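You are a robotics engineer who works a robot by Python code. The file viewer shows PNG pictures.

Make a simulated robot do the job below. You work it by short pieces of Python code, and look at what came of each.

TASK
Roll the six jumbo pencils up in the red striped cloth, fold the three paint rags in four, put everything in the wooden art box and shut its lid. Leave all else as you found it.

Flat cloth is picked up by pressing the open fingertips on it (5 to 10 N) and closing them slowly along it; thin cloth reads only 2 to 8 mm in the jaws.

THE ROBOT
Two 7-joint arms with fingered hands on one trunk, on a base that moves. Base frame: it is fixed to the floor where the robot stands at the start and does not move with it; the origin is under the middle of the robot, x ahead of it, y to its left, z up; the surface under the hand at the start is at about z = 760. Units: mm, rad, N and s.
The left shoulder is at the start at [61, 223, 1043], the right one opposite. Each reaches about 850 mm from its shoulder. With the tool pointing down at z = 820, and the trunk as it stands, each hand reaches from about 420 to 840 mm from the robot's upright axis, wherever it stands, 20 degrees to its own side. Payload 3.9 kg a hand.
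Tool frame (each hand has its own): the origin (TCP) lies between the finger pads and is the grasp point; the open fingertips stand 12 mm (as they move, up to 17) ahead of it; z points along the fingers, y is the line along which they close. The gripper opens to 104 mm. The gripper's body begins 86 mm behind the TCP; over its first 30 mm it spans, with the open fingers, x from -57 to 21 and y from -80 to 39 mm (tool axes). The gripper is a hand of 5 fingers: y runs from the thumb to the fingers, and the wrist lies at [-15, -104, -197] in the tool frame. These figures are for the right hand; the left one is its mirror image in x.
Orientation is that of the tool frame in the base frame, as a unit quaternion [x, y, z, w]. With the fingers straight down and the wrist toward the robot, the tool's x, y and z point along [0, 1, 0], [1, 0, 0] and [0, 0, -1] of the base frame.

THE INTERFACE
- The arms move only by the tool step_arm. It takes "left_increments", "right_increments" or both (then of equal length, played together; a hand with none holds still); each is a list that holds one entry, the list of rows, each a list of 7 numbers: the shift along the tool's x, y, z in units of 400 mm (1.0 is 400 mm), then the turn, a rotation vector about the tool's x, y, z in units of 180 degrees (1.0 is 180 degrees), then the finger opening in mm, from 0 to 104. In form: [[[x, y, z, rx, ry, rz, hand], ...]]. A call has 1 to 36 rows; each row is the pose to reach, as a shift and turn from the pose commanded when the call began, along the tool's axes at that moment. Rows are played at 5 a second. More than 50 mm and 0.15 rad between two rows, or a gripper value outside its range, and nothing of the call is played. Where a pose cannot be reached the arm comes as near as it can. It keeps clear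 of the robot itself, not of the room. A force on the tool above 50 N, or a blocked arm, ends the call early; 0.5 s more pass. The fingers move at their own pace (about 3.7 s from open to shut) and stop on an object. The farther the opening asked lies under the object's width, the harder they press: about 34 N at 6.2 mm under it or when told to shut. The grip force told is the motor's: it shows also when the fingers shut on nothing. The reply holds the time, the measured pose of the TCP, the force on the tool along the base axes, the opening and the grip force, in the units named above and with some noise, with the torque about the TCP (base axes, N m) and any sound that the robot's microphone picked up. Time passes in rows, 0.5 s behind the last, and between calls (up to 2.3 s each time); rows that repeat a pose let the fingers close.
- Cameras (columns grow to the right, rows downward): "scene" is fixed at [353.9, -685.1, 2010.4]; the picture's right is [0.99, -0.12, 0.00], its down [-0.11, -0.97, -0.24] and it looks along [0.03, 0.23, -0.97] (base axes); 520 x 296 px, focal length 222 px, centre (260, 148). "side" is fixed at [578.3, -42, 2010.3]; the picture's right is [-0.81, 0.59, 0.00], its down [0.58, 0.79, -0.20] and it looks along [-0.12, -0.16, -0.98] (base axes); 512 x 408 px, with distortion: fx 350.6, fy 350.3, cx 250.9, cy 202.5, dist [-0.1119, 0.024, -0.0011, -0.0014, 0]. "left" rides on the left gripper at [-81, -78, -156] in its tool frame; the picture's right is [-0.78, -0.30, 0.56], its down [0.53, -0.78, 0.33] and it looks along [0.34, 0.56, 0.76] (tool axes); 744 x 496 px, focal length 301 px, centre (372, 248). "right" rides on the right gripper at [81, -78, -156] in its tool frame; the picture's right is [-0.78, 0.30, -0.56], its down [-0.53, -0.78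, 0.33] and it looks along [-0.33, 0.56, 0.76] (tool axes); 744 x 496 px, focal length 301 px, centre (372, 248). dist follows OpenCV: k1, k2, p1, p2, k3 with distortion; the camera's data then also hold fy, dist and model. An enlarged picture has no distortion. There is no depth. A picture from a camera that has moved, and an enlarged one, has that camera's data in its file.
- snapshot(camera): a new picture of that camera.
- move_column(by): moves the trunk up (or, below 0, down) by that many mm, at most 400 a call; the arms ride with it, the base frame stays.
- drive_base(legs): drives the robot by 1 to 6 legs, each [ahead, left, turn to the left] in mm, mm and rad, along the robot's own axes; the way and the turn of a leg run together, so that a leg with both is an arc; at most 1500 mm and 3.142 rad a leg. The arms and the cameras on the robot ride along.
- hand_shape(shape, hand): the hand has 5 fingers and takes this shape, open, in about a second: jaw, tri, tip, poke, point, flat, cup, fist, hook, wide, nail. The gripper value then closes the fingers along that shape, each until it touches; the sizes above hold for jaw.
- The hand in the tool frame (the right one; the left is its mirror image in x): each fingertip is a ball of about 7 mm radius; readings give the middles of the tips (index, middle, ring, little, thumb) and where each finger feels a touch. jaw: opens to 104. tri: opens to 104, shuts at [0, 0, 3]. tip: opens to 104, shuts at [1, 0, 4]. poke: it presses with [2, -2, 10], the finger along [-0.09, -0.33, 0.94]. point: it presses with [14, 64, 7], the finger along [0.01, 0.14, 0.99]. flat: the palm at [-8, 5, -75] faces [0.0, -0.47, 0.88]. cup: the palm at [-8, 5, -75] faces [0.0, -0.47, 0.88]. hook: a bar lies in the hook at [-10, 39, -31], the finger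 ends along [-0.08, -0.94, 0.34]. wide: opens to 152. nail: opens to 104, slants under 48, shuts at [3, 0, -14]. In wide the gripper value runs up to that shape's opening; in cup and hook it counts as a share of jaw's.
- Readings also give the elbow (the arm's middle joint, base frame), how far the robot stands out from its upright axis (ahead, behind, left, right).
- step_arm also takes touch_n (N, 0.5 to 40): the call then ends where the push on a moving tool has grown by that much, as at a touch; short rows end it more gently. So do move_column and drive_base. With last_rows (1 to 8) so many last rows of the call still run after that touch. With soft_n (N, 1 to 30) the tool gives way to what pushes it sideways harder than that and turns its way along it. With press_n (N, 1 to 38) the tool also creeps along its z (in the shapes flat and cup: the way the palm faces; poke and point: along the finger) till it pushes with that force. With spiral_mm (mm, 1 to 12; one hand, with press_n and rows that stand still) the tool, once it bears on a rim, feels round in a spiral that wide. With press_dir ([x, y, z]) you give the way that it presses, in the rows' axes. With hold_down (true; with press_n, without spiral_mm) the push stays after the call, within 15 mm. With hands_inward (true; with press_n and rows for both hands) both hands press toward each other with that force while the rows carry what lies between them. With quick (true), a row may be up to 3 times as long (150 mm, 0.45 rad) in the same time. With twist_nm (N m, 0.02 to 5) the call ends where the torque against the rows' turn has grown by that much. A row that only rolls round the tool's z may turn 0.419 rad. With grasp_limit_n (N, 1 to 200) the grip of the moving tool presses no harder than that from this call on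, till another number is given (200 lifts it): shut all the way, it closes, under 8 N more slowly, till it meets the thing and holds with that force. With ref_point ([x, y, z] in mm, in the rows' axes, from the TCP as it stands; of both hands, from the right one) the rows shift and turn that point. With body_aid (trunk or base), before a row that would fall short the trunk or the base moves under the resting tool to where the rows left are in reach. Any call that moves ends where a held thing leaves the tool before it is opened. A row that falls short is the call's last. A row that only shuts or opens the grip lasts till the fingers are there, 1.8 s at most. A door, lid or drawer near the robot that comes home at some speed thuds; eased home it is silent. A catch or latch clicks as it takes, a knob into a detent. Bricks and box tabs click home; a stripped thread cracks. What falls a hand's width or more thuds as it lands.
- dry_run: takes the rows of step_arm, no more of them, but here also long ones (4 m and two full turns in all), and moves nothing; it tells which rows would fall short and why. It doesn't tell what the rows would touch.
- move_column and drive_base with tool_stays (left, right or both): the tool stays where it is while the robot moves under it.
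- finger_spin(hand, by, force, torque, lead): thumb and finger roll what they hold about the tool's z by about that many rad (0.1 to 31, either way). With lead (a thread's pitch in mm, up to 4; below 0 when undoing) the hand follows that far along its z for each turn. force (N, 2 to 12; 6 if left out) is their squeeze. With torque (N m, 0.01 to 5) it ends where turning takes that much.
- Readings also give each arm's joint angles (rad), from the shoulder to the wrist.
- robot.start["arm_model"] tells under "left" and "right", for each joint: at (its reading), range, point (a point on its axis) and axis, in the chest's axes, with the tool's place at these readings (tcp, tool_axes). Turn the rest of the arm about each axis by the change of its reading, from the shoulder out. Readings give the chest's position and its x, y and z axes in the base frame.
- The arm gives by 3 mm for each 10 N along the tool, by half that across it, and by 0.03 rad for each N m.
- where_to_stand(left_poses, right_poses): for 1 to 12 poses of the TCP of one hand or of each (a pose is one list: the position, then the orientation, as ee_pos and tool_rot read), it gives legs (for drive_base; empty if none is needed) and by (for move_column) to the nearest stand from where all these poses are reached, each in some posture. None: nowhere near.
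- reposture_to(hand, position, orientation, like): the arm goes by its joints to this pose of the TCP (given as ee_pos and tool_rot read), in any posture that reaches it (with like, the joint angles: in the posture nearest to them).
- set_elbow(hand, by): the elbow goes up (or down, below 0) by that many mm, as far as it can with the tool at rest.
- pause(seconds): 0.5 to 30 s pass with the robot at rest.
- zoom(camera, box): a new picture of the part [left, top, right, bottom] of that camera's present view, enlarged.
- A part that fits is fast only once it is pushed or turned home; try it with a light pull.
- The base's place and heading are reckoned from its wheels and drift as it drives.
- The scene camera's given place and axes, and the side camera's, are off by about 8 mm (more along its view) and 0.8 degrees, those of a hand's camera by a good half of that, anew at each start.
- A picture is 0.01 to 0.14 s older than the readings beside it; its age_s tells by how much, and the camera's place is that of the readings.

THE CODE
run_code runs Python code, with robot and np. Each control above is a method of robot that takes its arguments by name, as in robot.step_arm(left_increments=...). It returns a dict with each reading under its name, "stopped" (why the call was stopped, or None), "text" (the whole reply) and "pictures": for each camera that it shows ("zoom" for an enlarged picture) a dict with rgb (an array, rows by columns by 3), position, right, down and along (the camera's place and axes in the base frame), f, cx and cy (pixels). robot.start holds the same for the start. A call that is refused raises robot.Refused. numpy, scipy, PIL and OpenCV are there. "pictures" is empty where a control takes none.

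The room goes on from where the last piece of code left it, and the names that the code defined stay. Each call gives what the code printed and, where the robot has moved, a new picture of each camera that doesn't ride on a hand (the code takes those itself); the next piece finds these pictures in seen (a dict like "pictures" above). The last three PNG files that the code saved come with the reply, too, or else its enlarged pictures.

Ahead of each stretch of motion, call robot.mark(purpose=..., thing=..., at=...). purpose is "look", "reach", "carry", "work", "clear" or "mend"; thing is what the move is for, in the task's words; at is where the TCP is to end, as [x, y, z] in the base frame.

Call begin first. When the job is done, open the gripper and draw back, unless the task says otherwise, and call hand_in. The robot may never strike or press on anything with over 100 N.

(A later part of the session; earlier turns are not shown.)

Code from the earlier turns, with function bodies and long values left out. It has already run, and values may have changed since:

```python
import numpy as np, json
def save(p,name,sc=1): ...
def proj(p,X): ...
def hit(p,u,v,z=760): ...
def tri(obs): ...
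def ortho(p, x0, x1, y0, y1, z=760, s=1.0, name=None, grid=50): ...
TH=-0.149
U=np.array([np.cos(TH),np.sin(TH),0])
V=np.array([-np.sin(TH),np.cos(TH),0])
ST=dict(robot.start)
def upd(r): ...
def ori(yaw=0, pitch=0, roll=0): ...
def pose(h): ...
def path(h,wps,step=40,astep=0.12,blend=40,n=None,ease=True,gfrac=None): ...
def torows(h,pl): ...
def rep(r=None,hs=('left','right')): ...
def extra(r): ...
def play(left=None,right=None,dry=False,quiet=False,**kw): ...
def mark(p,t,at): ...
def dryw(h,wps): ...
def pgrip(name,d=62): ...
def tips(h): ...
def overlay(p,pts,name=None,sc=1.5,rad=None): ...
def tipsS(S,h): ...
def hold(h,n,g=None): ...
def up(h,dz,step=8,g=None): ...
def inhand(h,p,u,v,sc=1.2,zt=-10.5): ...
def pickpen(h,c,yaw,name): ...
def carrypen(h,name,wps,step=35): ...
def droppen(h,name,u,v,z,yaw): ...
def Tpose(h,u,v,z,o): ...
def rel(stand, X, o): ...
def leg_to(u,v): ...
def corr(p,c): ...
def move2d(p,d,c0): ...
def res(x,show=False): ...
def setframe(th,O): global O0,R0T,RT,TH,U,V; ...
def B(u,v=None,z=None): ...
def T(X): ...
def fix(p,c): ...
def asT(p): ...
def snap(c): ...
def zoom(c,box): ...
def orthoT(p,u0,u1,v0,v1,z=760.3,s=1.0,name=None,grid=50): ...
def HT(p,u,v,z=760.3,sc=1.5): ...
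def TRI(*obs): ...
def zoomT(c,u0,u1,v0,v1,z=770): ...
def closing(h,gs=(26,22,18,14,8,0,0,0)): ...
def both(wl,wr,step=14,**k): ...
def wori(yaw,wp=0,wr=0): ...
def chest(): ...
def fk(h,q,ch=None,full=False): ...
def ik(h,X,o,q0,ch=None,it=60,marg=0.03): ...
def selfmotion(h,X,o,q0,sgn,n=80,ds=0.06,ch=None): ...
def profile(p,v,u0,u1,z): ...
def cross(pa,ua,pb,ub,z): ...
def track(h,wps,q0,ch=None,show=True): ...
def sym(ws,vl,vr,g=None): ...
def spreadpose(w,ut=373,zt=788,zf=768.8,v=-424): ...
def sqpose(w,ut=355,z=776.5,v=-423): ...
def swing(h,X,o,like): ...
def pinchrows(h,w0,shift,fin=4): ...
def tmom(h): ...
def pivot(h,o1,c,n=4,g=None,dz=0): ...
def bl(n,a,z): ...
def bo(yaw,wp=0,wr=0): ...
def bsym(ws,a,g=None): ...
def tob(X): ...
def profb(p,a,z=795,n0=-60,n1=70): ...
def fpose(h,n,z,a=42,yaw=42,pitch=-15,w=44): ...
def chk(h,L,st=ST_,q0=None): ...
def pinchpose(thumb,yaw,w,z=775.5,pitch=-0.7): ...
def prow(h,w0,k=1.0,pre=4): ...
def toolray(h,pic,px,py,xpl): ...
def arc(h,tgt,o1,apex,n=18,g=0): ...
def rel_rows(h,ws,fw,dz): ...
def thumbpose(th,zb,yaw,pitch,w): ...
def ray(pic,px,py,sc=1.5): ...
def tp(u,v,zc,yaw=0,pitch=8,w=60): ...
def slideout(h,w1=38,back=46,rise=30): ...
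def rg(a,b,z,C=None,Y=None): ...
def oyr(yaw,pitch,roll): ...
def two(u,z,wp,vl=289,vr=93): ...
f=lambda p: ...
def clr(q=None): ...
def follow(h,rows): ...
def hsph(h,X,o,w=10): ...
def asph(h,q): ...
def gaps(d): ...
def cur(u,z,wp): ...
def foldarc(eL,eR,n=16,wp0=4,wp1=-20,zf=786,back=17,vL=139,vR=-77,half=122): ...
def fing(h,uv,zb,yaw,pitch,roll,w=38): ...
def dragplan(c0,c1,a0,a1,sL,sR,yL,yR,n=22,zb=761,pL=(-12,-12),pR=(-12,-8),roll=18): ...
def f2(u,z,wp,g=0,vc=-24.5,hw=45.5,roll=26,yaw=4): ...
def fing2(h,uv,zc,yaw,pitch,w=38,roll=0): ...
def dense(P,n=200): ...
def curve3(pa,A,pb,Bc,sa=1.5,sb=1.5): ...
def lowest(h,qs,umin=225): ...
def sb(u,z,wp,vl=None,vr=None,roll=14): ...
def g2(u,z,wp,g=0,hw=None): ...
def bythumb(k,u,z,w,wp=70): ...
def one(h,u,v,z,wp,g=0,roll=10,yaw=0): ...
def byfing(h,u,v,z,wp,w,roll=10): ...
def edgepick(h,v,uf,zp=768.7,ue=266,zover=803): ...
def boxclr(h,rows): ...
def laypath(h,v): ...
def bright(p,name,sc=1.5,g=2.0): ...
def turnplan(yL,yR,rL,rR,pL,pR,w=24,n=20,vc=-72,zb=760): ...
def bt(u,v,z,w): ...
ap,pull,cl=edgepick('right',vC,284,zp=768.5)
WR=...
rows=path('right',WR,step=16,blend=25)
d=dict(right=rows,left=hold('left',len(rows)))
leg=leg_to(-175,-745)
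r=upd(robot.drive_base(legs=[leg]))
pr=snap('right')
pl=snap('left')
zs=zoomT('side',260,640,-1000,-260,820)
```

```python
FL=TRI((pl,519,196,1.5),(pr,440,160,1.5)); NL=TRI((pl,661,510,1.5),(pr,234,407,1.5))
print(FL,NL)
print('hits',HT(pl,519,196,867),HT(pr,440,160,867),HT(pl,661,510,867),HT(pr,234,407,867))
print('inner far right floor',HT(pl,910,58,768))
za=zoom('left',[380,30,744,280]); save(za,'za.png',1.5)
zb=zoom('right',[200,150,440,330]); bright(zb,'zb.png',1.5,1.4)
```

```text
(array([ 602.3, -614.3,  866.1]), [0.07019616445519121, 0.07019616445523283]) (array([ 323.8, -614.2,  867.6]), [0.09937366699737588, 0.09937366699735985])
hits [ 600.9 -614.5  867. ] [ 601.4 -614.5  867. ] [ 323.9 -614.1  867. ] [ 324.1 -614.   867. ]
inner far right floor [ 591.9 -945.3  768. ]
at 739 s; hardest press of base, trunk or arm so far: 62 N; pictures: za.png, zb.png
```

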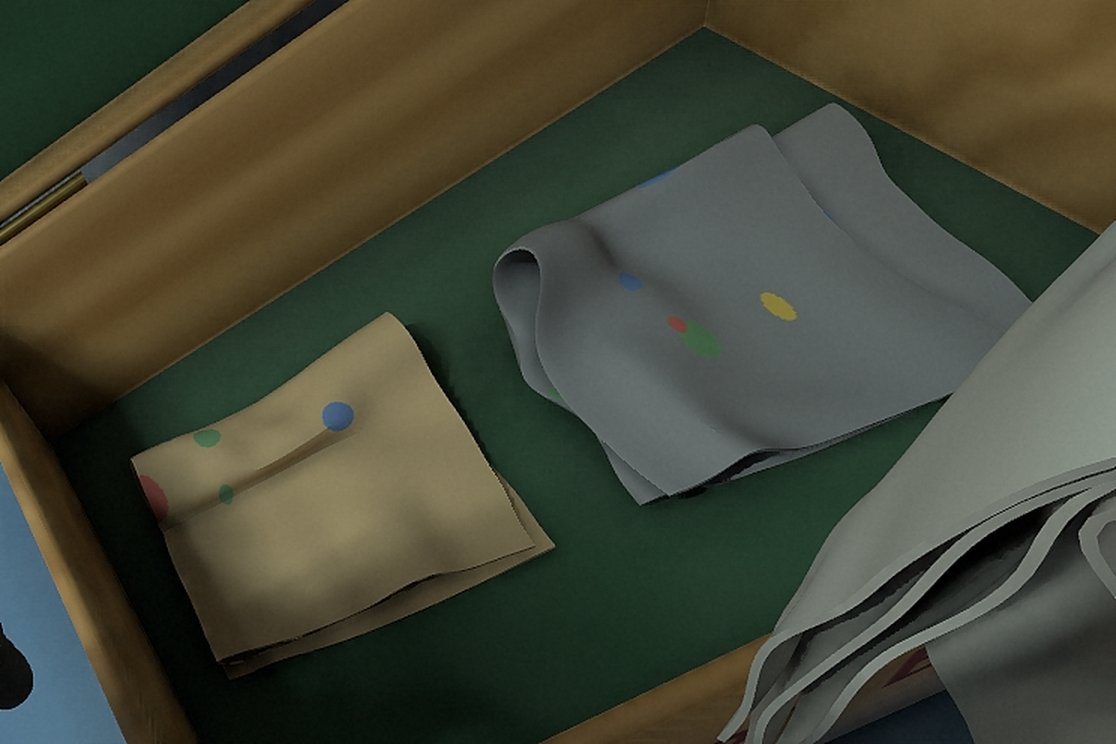

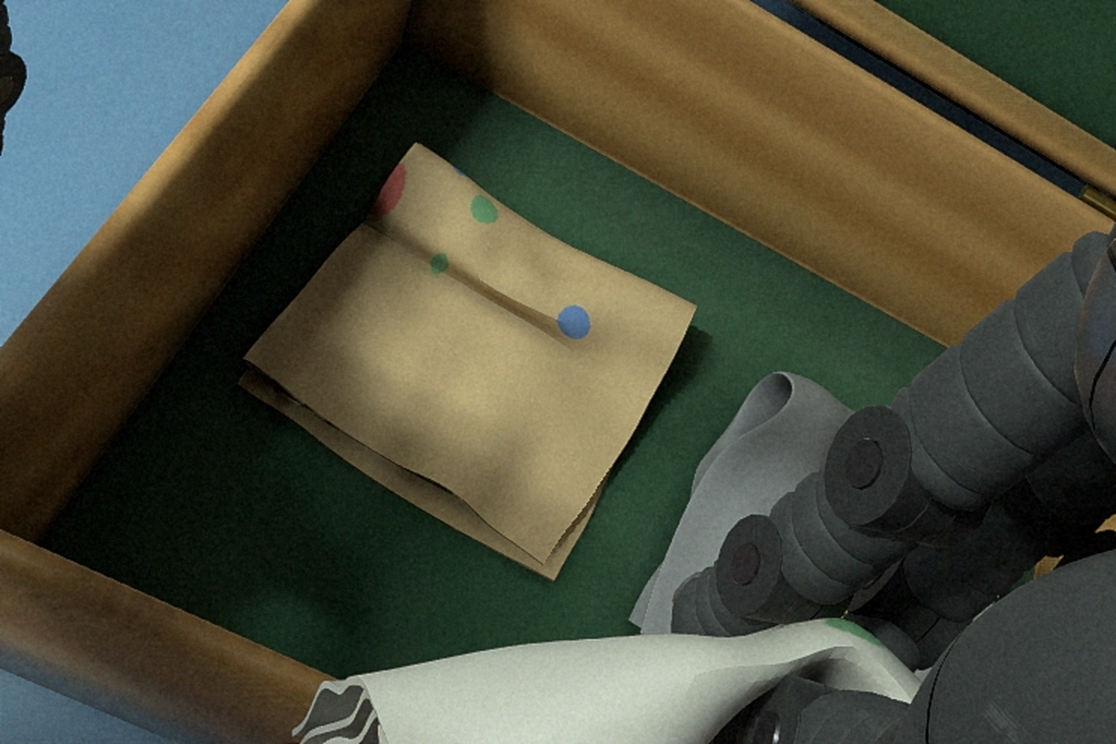

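```python
setframe(TH,O0+U*2.5+V*5)
for n,a,b in [('FL',(135,458),(416,145)),('FR',(390,313),(697,305)),('NR',(555,547),(553,580)),('NL',(232,678),(238,385)),('blue',(338,416),(574,322)),('green1',(207,438),(485,208)),('green2',(226,494),(440,263)),('grey loop',(520,250),(780,375)),('grey NL',(645,505),(630,620))]:
    print(n,TRI((za,*a,1.5),(zb,*b,1.5)))
for n,a,z in [('top FR',(760,125),778),('low FR',(835,103),775),('top NL',(668,497),774),('yellow',(778,306),778)]: print(n,HT(za,*a,z))
zs=zoomT('side',380,560,-950,-770,780); bright(zs,'zs.png',1.5,1.4)
zc=zoomT('scene',330,600,-960,-620,780); bright(zc,'zc.png',1.5,1.4)
```

```text
FL (array([ 521.7, -653.7,  805.2]), [0.4091469360281628, 0.4091469360279506])
FR (array([ 525.2, -767.2,  796.2]), [1.0415299589352551, 1.0415299589352667])
NR (array([ 413.7, -763. ,  771.3]), [0.19062183493938492, 0.1906218349394955])
NL (array([ 425.8, -644. ,  775.2]), [0.2426277926660374, 0.2426277926661563])
blue (array([ 497.8, -729.7,  790.1]), [0.13887588147067204, 0.13887588147057606])
green1 (array([ 521.2, -683.3,  792.7]), [0.37647959548145543, 0.37647959548160104])
green2 (array([ 499.6, -678.6,  780.6]), [0.04117418015465245, 0.04117418015461152])
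grey loop (array([ 491.4, -798.5,  828.6]), [1.312925589855026, 1.3129255898550316])
grey NL (array([ 411.3, -792.3,  773.9]), [0.6035762554014309, 0.6035762554013995])
top FR [ 523.5 -913.6  778. ]
low FR [ 516.5 -935.9  775. ]
top NL [ 409.3 -799.1  774. ]
yellow [ 451.1 -865.6  778. ]
at 742 s; hardest press of base, trunk or arm so far: 62 N; pictures: zs.png, zc.png
```

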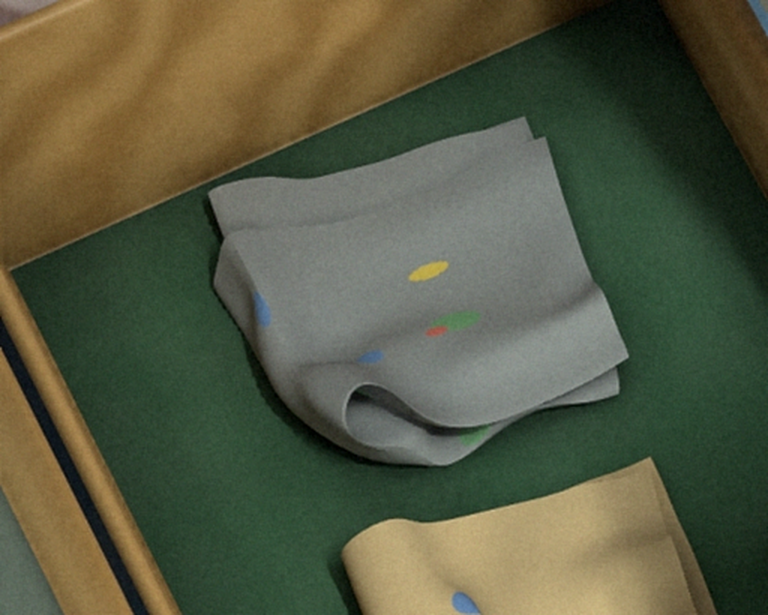

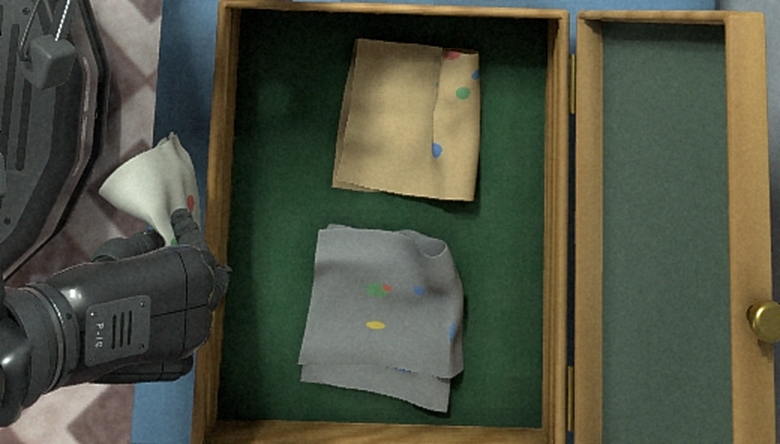

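```python
vB=-712
WR=[one('right',385,-728,992,-3,0,8),one('right',404,vB,945,-6,0,7),one('right',408,vB,900,-10,0,6)]
WL=[one('left',345,-500,935,0,70,5),one('left',352,-455,925,0,80,2,-5)]
d=both(WL,WR,step=14,blend=25)
print(len(d['left']),gaps(d),boxclr('right',d['right']))
r=play(**d,dry=True)
if 'every row' in r['text'] and min(gaps(d))>20:
    mark('carry','cream paint rag',WR[-1][0])
    r=play(**d)
    pr=snap('right'); bright(pr,'r.png',1.5,1.4)
    pl=snap('left'); bright(pl,'l.png',1.5,1.3)
    zs=zoomT('side',300,620,-960,-600,820); bright(zs,'zs.png',1.5,1.3)
```

```text
15 [41, 41, 41, 43, 47, 50, 53, 56, 59, 63, 71, 80, 89, 97, 101] [116, 115, 115, 115, 117, 117, 115, 110, 104, 96, 89, 82, 75, 70, 69]
DRY every row is in reach
left fingertips at the last pose, as now bent (base frame): [[317.0, -516.0, 922.0], [321.0, -499.0, 921.0], [282.0, -471.0, 980.0], [284.0, -459.0, 986.0], [246.0, -490.0, 922.0]]
right fingertips at the last pose, as now bent (base frame): [[305.0, -751.0, 897.0], [302.0, -774.0, 894.0], [304.0, -794.0, 962.0], [302.0, -806.0, 966.0], [292.0, -762.0, 898.0]]
  | left joints allow a turn about the tool's z of: [3.142, -2.793] / right joints allow a turn about the tool's z of: [1.222, -1.92] / hardest press of base, trunk or arm so far: 62 N / stops so far: 1
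left T [ 351.7 -454.1  924.6] F [ 0.1  0.1 -0.8] w 79.8 gf 0.0 q [1.19, 1.01, -0.58, 1.94, 1.1, -1.59, 0.57]
right T [ 407.7 -711.5  899.7] F [-1.1 -0.9 -1. ] w 0.0 gf 15.2 q [1.68, 0.14, -1.25, 1.36, 1.03, -1.57, 1.17]
at 748 s; hardest press of base, trunk or arm so far: 62 N; pictures: scene, side, r.png, l.png, zs.png
```

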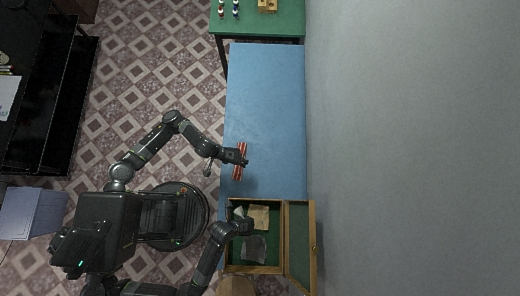

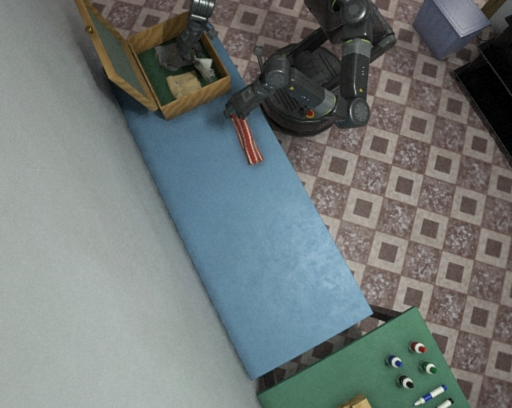

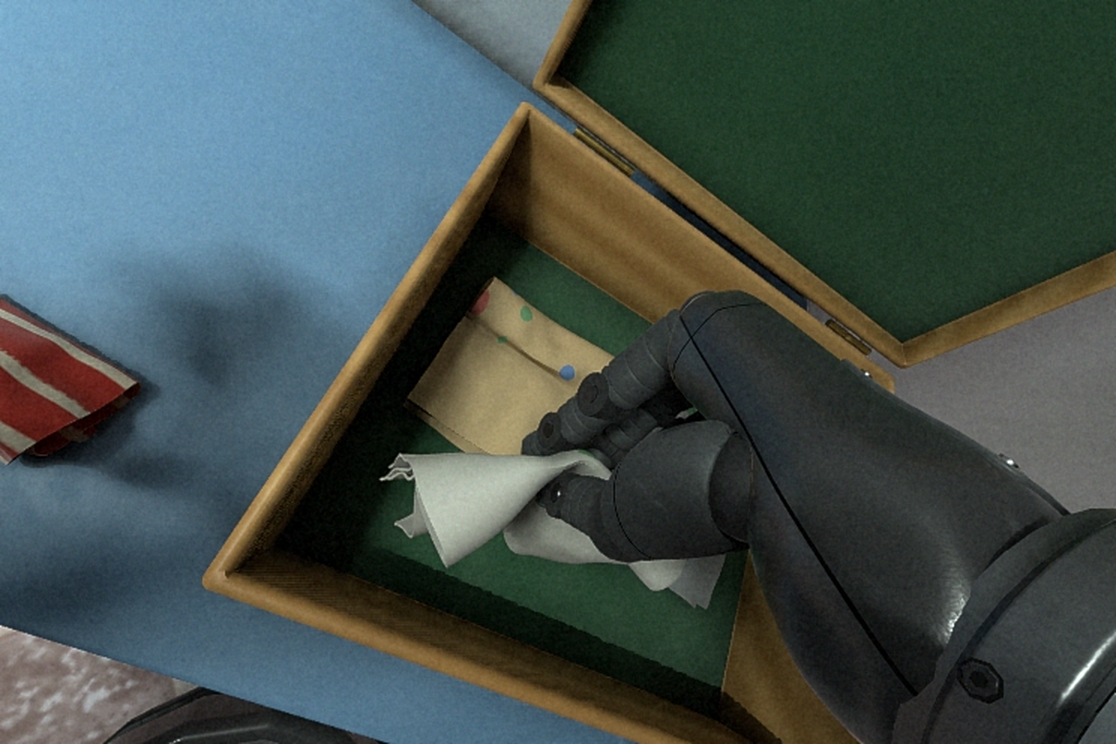

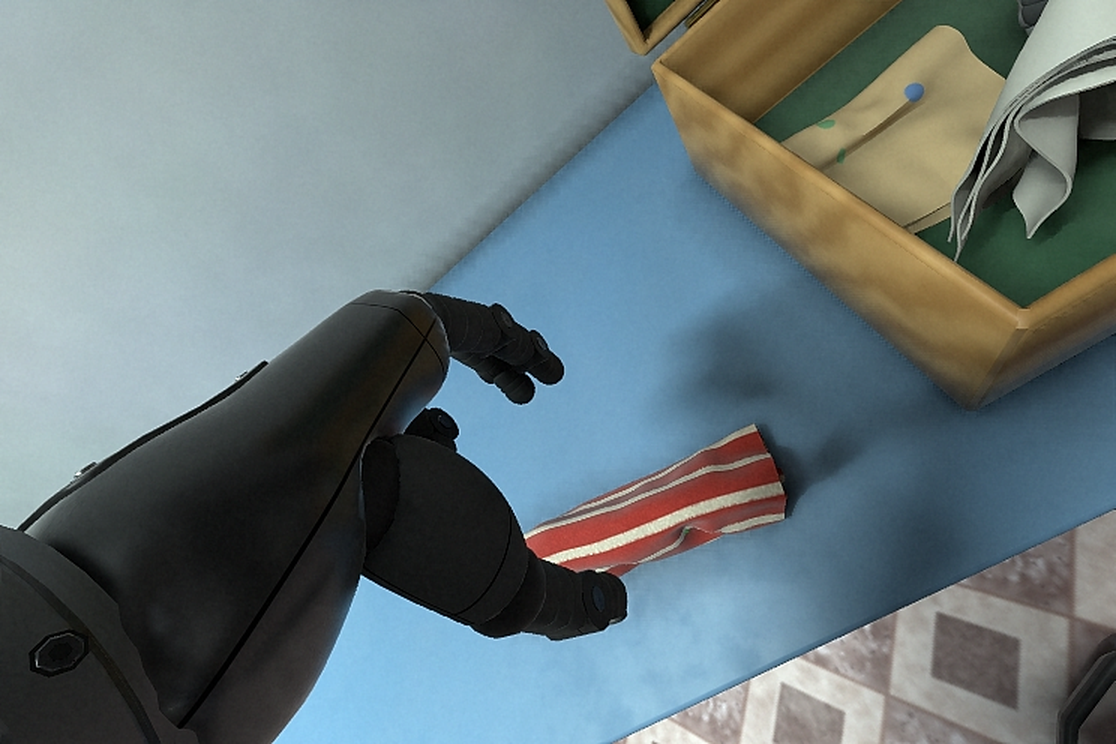

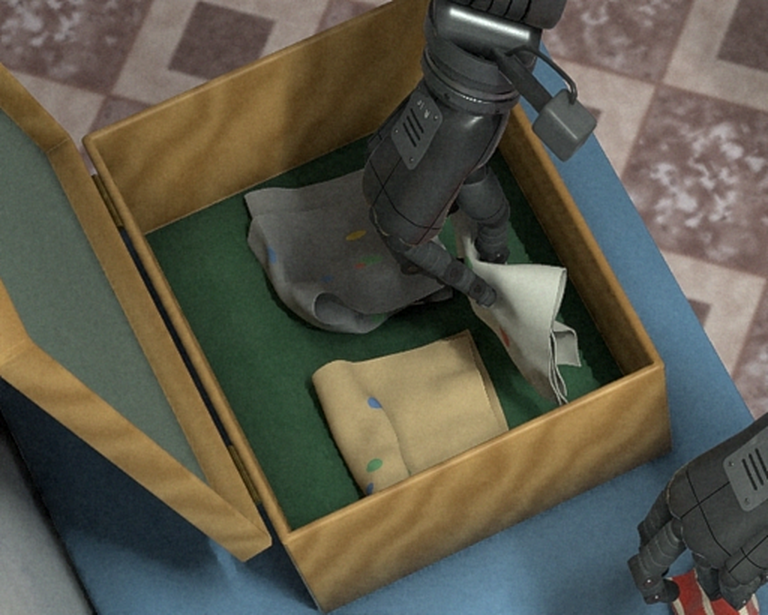

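```python
print(TRI((pl,957,262,1.5),(pr,381,480,1.5)),TRI((pl,957,262,1.5),(zs,565,405,1.5)))
print(TRI((pl,1030,238,1.5),(pr,412,537,1.5)),TRI((pl,1030,238,1.5),(zs,580,365,1.5)))
print('wing',TRI((pr,447,567,1.5),(zs,566,268,1.5)))
zl=zoom('left',[560,0,744,200]); bright(zl,'zl.png',1.5,1.3)
zc=zoomT('scene',330,600,-860,-600,820); bright(zc,'zc.png',1.5,1.4)
```

```text
(array([ 378.5, -656.1,  805. ]), [0.2217154726618157, 0.2217154726617969]) (array([ 380.3, -659. ,  801.6]), [1.2417205598191419, 1.2417205598191656])
(array([ 362.3, -680.8,  814.3]), [4.24988157708143, 4.249881577081241]) (array([ 361.5, -670.2,  825.3]), [1.06484516670106, 1.0648451667011254])
wing (array([ 355.5, -682.8,  913. ]), [0.9955121396797751, 0.9955121396798192])
at 748 s; hardest press of base, trunk or arm so far: 62 N; pictures: zl.png, zc.png
```

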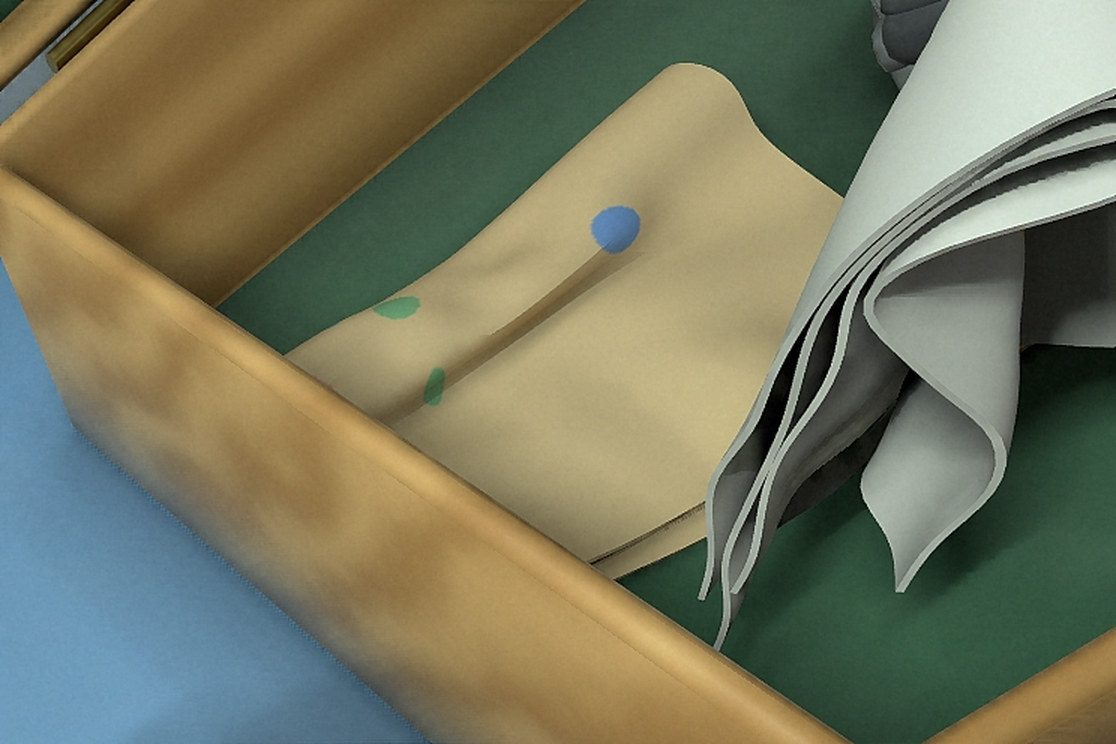

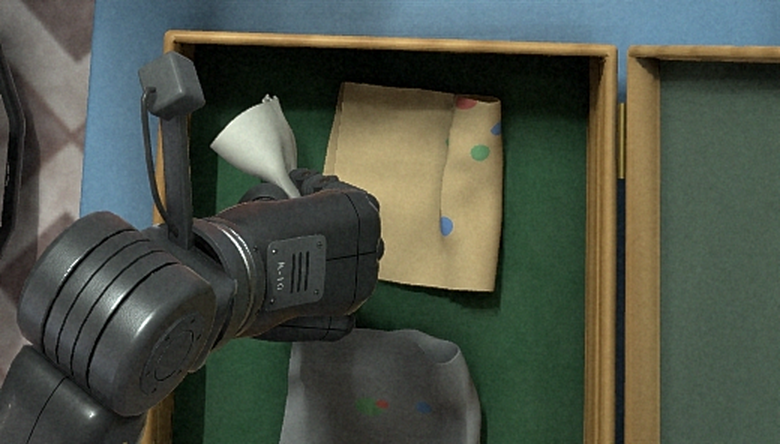

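```python
WR=[one('right',436,vB,873,-15,0,5),one('right',470,vB,846,-19,0,5),one('right',492,vB,823,-22,0,5),one('right',503,vB,803,-24,0,5)]
rows=path('right',WR,step=10,blend=20)
print(len(rows),boxclr('right',rows))
r=play(right=rows,dry=True)
if 'every row' in r['text']:
    mark('carry','cream paint rag',WR[-1][0])
    r=play(right=rows)
    print([T(t) for t in tips('right')])
    pr=snap('right'); bright(pr,'r.png',1.5,1.4)
    zl=zoom('left',[500,0,744,200]); bright(zl,'zl.png',1.5,1.3)
    zs=zoomT('side',300,620,-960,-600,820); bright(zs,'zs.png',1.5,1.3)
```

```text
16 [70, 69, 68, 67, 67, 67, 67, 62, 53, 44, 37, 30, 22, 13, 6, 4]
DRY right hand would fall short: row 13, 14, 15, 16 (row 13: the arm is stretched; short by 5.0 mm and 0.0 rad; the last pose is in reach with the trunk moved by -50.0 mm; with body_aid the robot looks for a place from which the rows are in reach)
right fingertips at the last pose, as now bent (base frame): [[398.0, -766.0, 799.0], [395.0, -788.0, 797.0], [413.0, -809.0, 862.0], [412.0, -821.0, 866.0], [386.0, -776.0, 804.0]]
at 748 s; hardest press of base, trunk or arm so far: 62 N; pictures: scene, side
```

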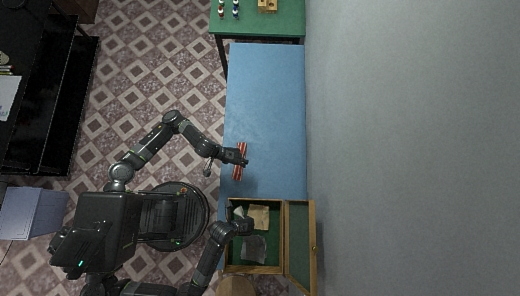

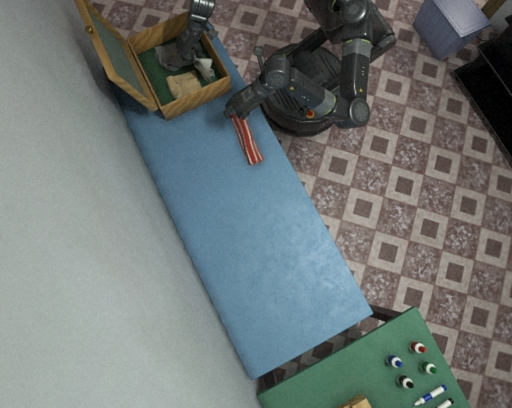

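```python
print({k:v for k,v in ST.items() if 'stand' in k or 'trunk' in k or 'chest' in k})
leg=leg_to(-125,-725); print(leg)
mark('carry','cream paint rag',pose('right')[0])
r=upd(robot.drive_base(legs=[leg],tool_stays='right')); extra(r); rep(r)
print(T(np.r_[ST['robot x, y, heading'][:2],0]),ST['robot x, y, heading'][2]-TH)
pr=snap('right'); bright(pr,'r.png',1.5,1.4)
pl=snap('left'); bright(pl,'l.png',1.5,1.3)
```

```text
{'trunk travel left (down, up)': [-170.0, 221.0], 'stands out': [640.0, 420.0, 580.0, 320.0], 'chest position': [-263.3, -723.9, 1051.3], 'chest axes': [[0.9732, -0.147, -0.1766], [0.149, 0.9888, -0.0018], [0.1749, -0.0246, 0.9843]], 'hardest press of base, trunk or arm so far': '62 N'}
[55.542669483988504, 32.69062267842293, 0.0030885538812996105]
  | hardest press of base, trunk or arm so far: 62 N / stops so far: 1
left T [ 406.6 -418.7  924.9] F [ 0.1 -0.3 -0.6] w 79.8 gf 0.0 q [1.19, 1.01, -0.58, 1.94, 1.1, -1.59, 0.57]
right T [ 408.7 -710.   899.6] F [-1.  -0.8 -0.8] w 0.0 gf 14.7 q [1.63, 0.29, -1.22, 1.67, 1.05, -1.68, 1.3]
[-124.  -726.9    0. ] -8.855388129960784e-05
at 751 s; hardest press of base, trunk or arm so far: 62 N; pictures: scene, side, r.png, l.png
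```

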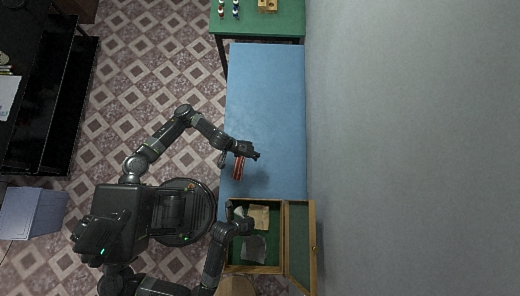

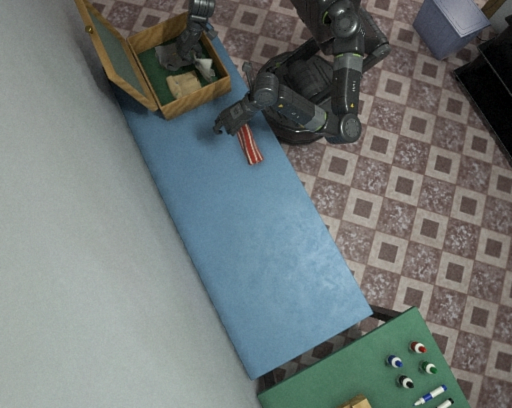

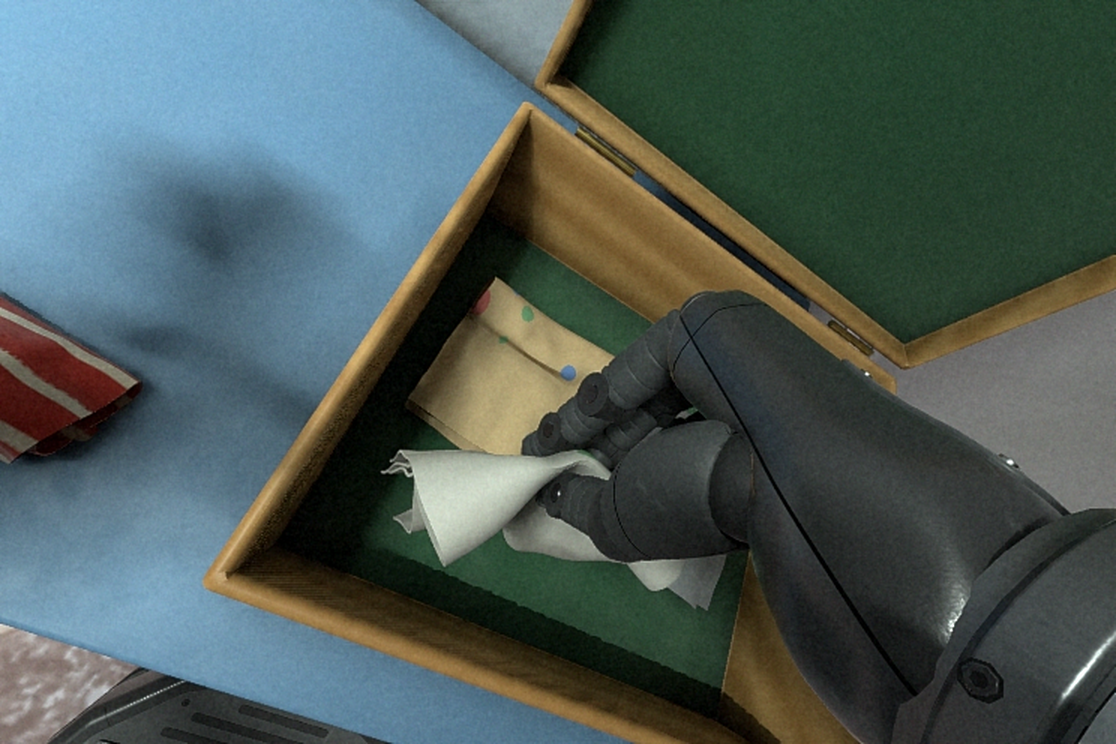

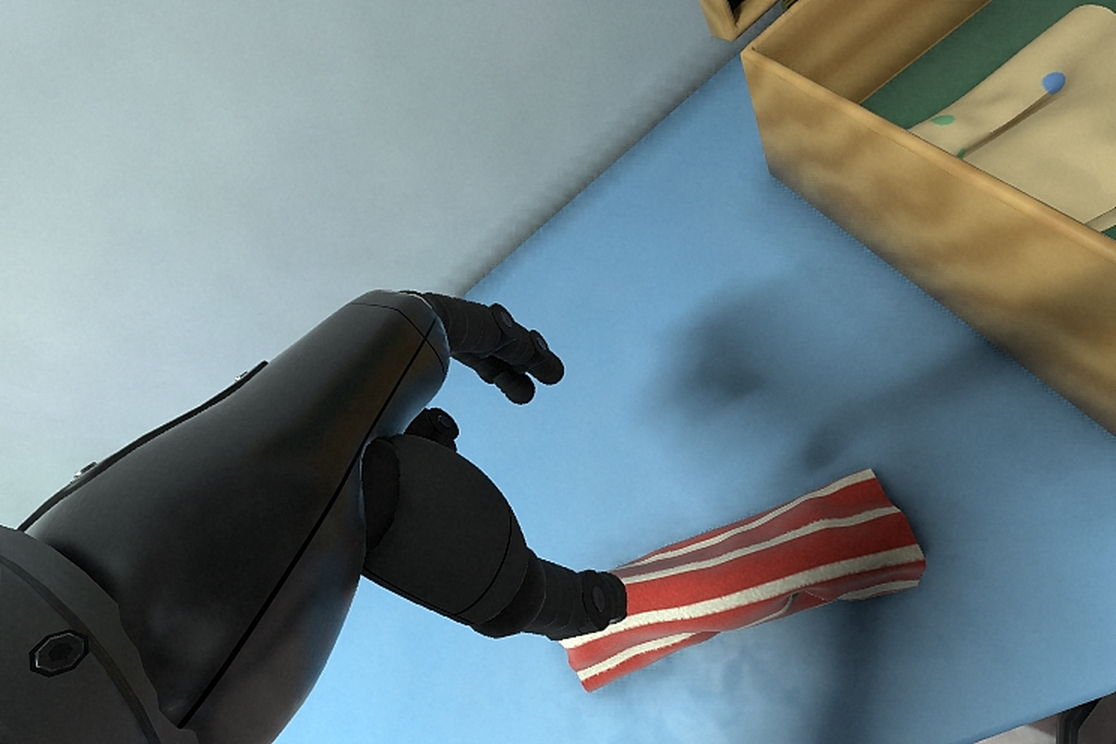

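```python
WR=[one('right',432,vB,874,-15,0,5),one('right',466,vB,846,-19,0,5),one('right',488,vB,823,-22,0,5),one('right',499,vB,802,-24,0,5)]
rows=path('right',WR,step=10,blend=20)
print(len(rows),boxclr('right',rows))
r=play(right=rows,dry=True)
if 'every row' in r['text']:
    mark('carry','cream paint rag',WR[-1][0])
    r=play(right=rows)
    print([T(t) for t in tips('right')])
    pr=snap('right'); bright(pr,'r.png',1.5,1.4)
    zl=zoom('left',[520,0,744,180]); bright(zl,'zl.png',1.5,1.3)
    zs=zoomT('side',300,620,-960,-600,820); bright(zs,'zs.png',1.5,1.3)
```

```text
15 [69, 68, 67, 67, 67, 67, 67, 59, 50, 41, 34, 26, 16, 10, 7]
DRY every row is in reach
right fingertips at the last pose, as now bent (base frame): [[394.0, -765.0, 798.0], [391.0, -788.0, 796.0], [409.0, -808.0, 861.0], [408.0, -821.0, 865.0], [382.0, -775.0, 803.0]]
  | right joints allow a turn about the tool's z of: [0.698, -1.222] / hardest press of base, trunk or arm so far: 62 N / stops so far: 1
right T [ 499.3 -712.3  802. ] F [-1.4 -0.7 -1.4] w 0.0 gf 15.0 q [1.56, 0.07, -1.24, 0.94, 1.11, -1.49, 0.85]
[array([ 500.7, -702.5,  797.9]), array([ 499.5, -725.1,  796.1]), array([ 521. , -742.5,  861. ]), array([ 522.5, -755.6,  864.7]), array([ 489.4, -714.6,  802.6])]
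at 754 s; hardest press of base, trunk or arm so far: 62 N; pictures: scene, side, r.png, zl.png, zs.png
```

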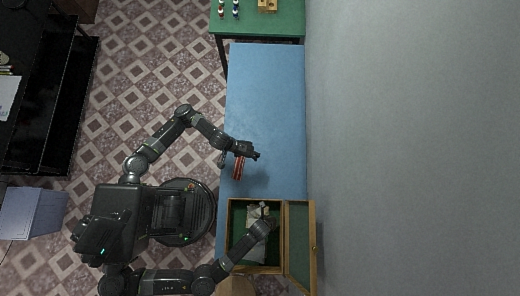

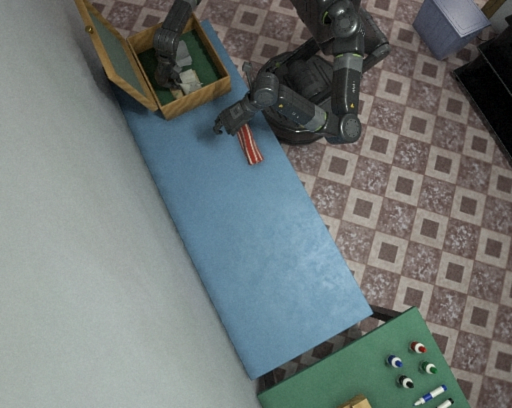

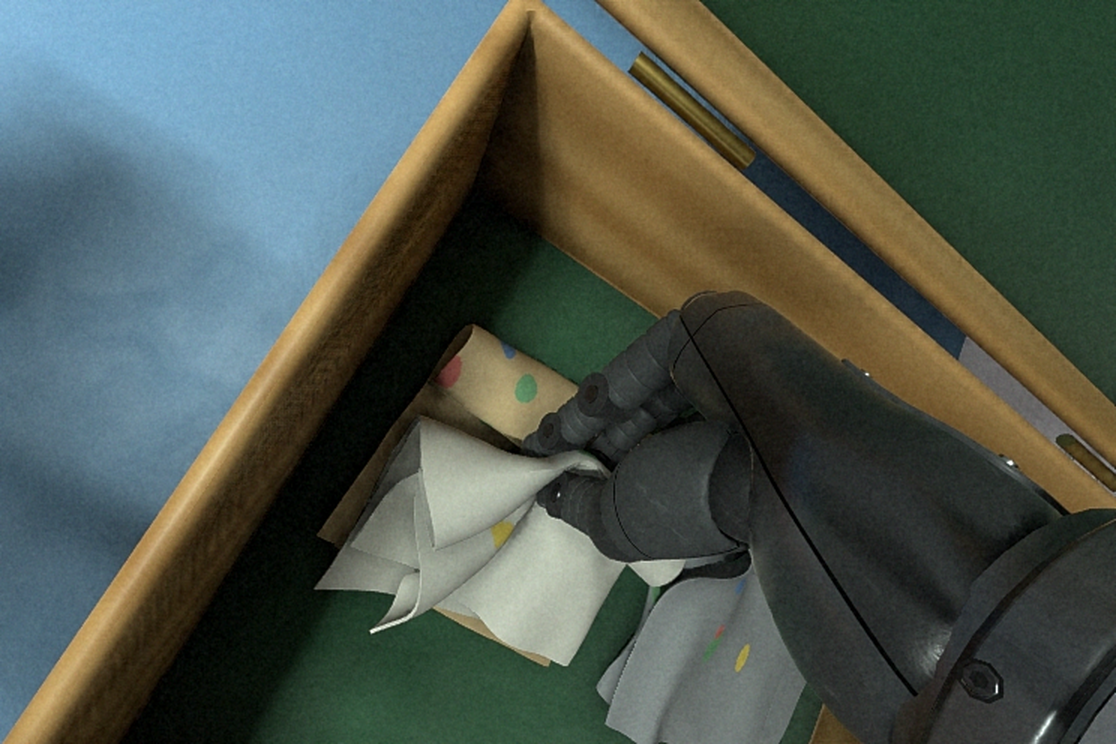

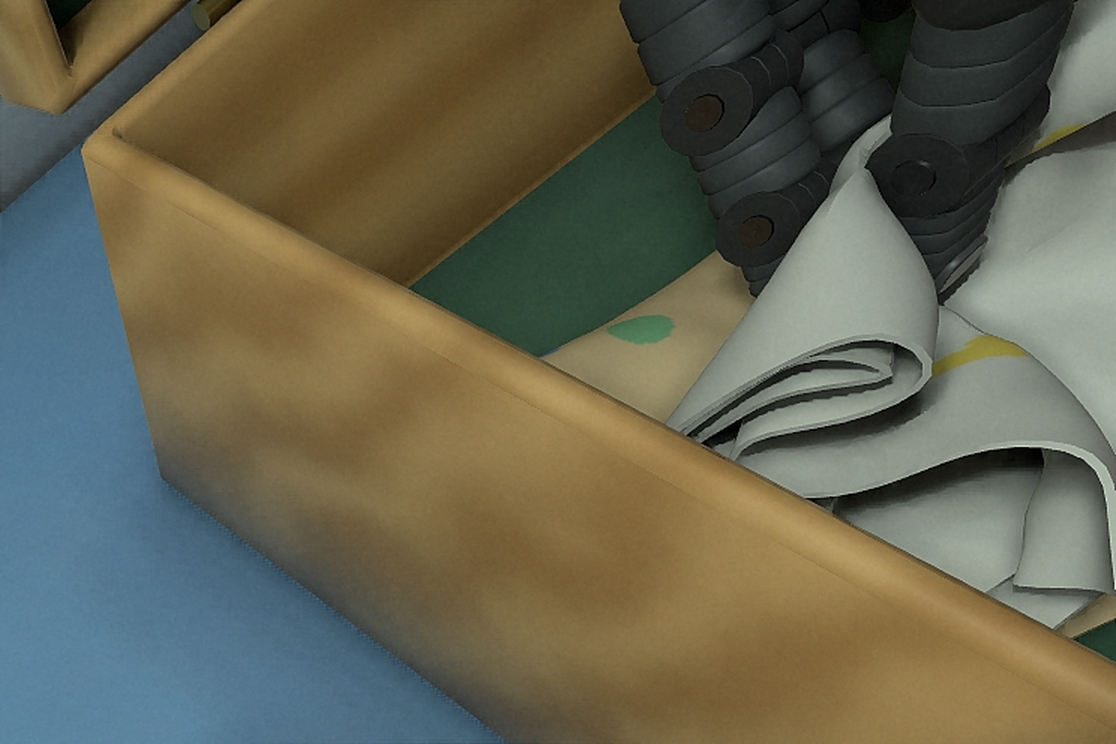

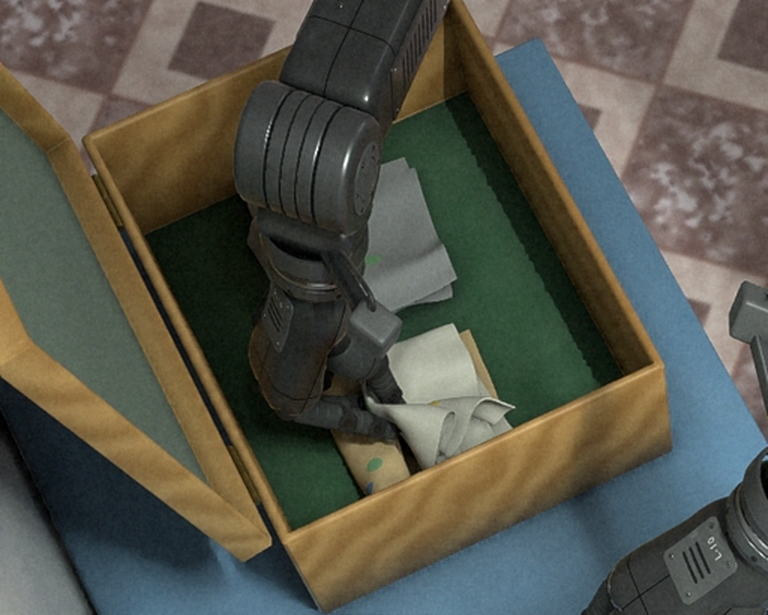

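```python
zr=zoom('right',[190,220,490,460]); bright(zr,'zr.png',1.5,1.5)
zs=zoomT('side',390,560,-790,-620,800); bright(zs,'zs.png',1.5,1.3)
zc=zoomT('scene',380,580,-800,-620,800); bright(zc,'zc.png',1.5,1.4)
print('wing tip',TRI((pr,433,547,1.5),(zl,932,365,1.5)))
print('top corner',TRI((pr,372,632,1.5),(zl,1114,590,1.5)))
print('right near corner',HT(pr,567,666,780),'left near',HT(pr,315,589,775))
```

```text
wing tip (array([ 455.5, -677.7,  826.5]), [1.3353742582759955, 1.3353742582762238])
top corner (array([ 414.4, -678.6,  798.7]), [0.25286307772308675, 0.2528630777232779])
right near corner [ 421.1 -768.8  780. ] left near [ 411.  -654.8  775. ]
at 754 s; hardest press of base, trunk or arm so far: 62 N; pictures: zr.png, zs.png, zc.png
```

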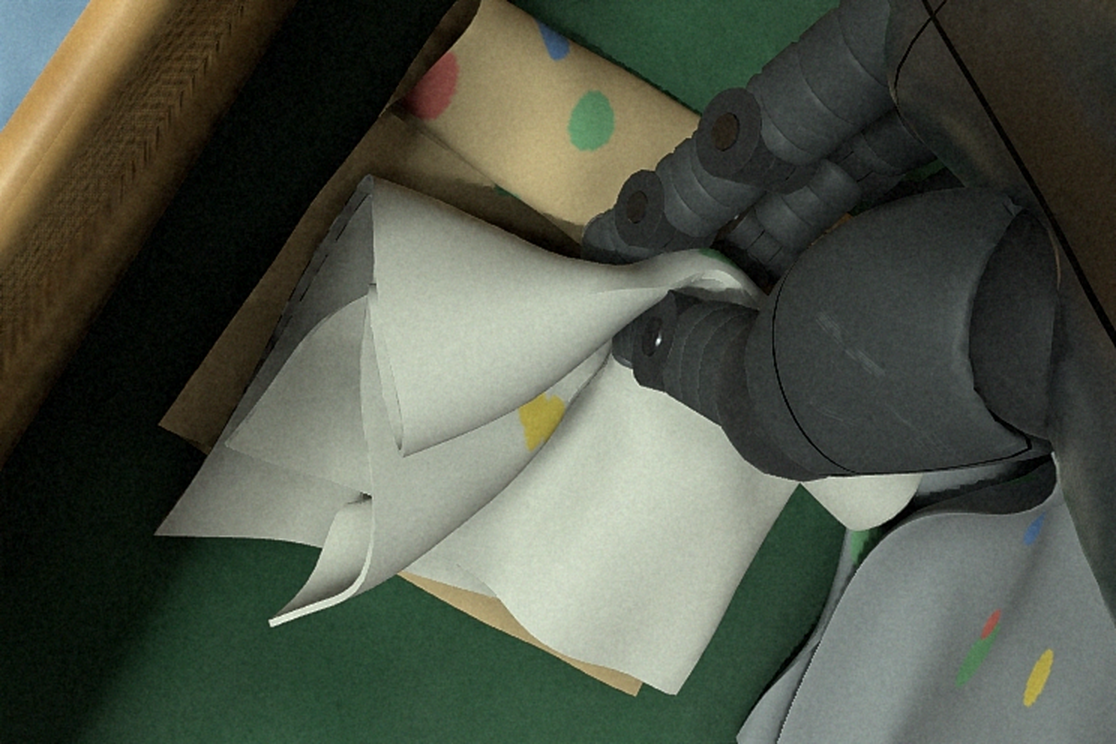

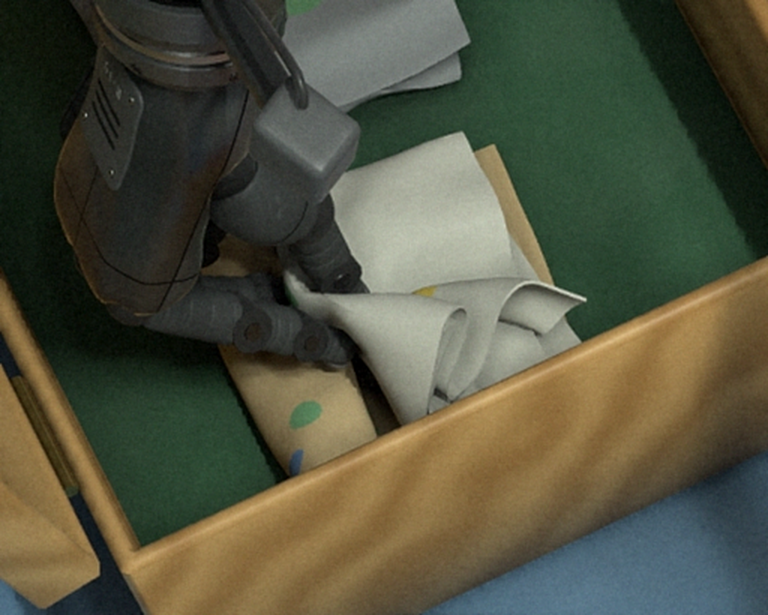

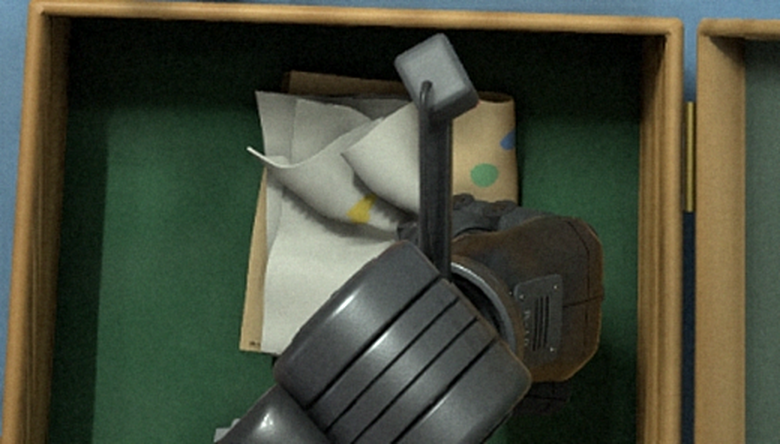

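```python
ws=[6,11.5,17,22.5,28,33.5,37,37]; fw=[3,7,11,15,19,22,24,25]; wps=np.linspace(-23,-13,8); zz=[802,803,804,805,806,807,808,809]
rows=[one('right',499+f,vB,z,wp,w,5) for w,f,wp,z in zip(ws,fw,wps,zz)]
for X,o,w in rows: print(np.round(T(X+o.apply([0,-(w/2+8),2.8]))),np.round(T(X+o.apply([0,(w/2+8),3.8]))),np.round(T(X+o.apply([0,41,-75]))),np.round(T(X+o.apply([0,42+w*0.3,-32]))))
r=play(right=rows,dry=True)
if 'every row' in r['text']:
    mark('clear','cream paint rag',rows[-1][0])
    r=play(right=rows)
    zr=zoom('right',[190,200,490,460]); bright(zr,'zr.png',1.5,1.5)
    zs=zoomT('side',390,560,-790,-620,800); bright(zs,'zs.png',1.5,1.3)
    zl=zoom('left',[520,0,744,180]); bright(zl,'zl.png',1.5,1.3)
```

```text
[ 491. -712.  804.] [ 511. -712.  794.] [ 569. -719.  855.] [ 555. -715.  814.]
[ 492. -712.  805.] [ 517. -712.  794.] [ 572. -719.  857.] [ 560. -715.  816.]
[ 494. -712.  807.] [ 524. -712.  795.] [ 574. -719.  860.] [ 565. -715.  818.]
[ 495. -712.  809.] [ 531. -712.  795.] [ 577. -719.  863.] [ 570. -715.  820.]
[ 496. -712.  810.] [ 538. -712.  796.] [ 579. -719.  865.] [ 576. -715.  821.]
[ 496. -712.  811.] [ 544. -712.  797.] [ 581. -719.  868.] [ 580. -715.  823.]
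[ 497. -712.  812.] [ 548. -712.  798.] [ 581. -719.  870.] [ 582. -715.  826.]
[ 498. -712.  812.] [ 549. -712.  799.] [ 581. -719.  873.] [ 583. -715.  828.]
DRY every row is in reach
right fingertips at the last pose, as now bent (base frame): [[419.0, -768.0, 805.0], [416.0, -791.0, 803.0], [422.0, -810.0, 871.0], [420.0, -823.0, 875.0], [407.0, -779.0, 808.0]]
  | right joints allow a turn about the tool's z of: [0.873, -1.222] / hardest press of base, trunk or arm so far: 62 N / stops so far: 1
right T [ 523.6 -711.8  809.3] F [-1.5 -0.7 -1. ] w 36.3 gf 0.1 q [1.57, 0.12, -1.3, 1.06, 1.0, -1.38, 0.95]
at 756 s; hardest press of base, trunk or arm so far: 62 N; pictures: scene, side, zr.png, zs.png, zl.png
```

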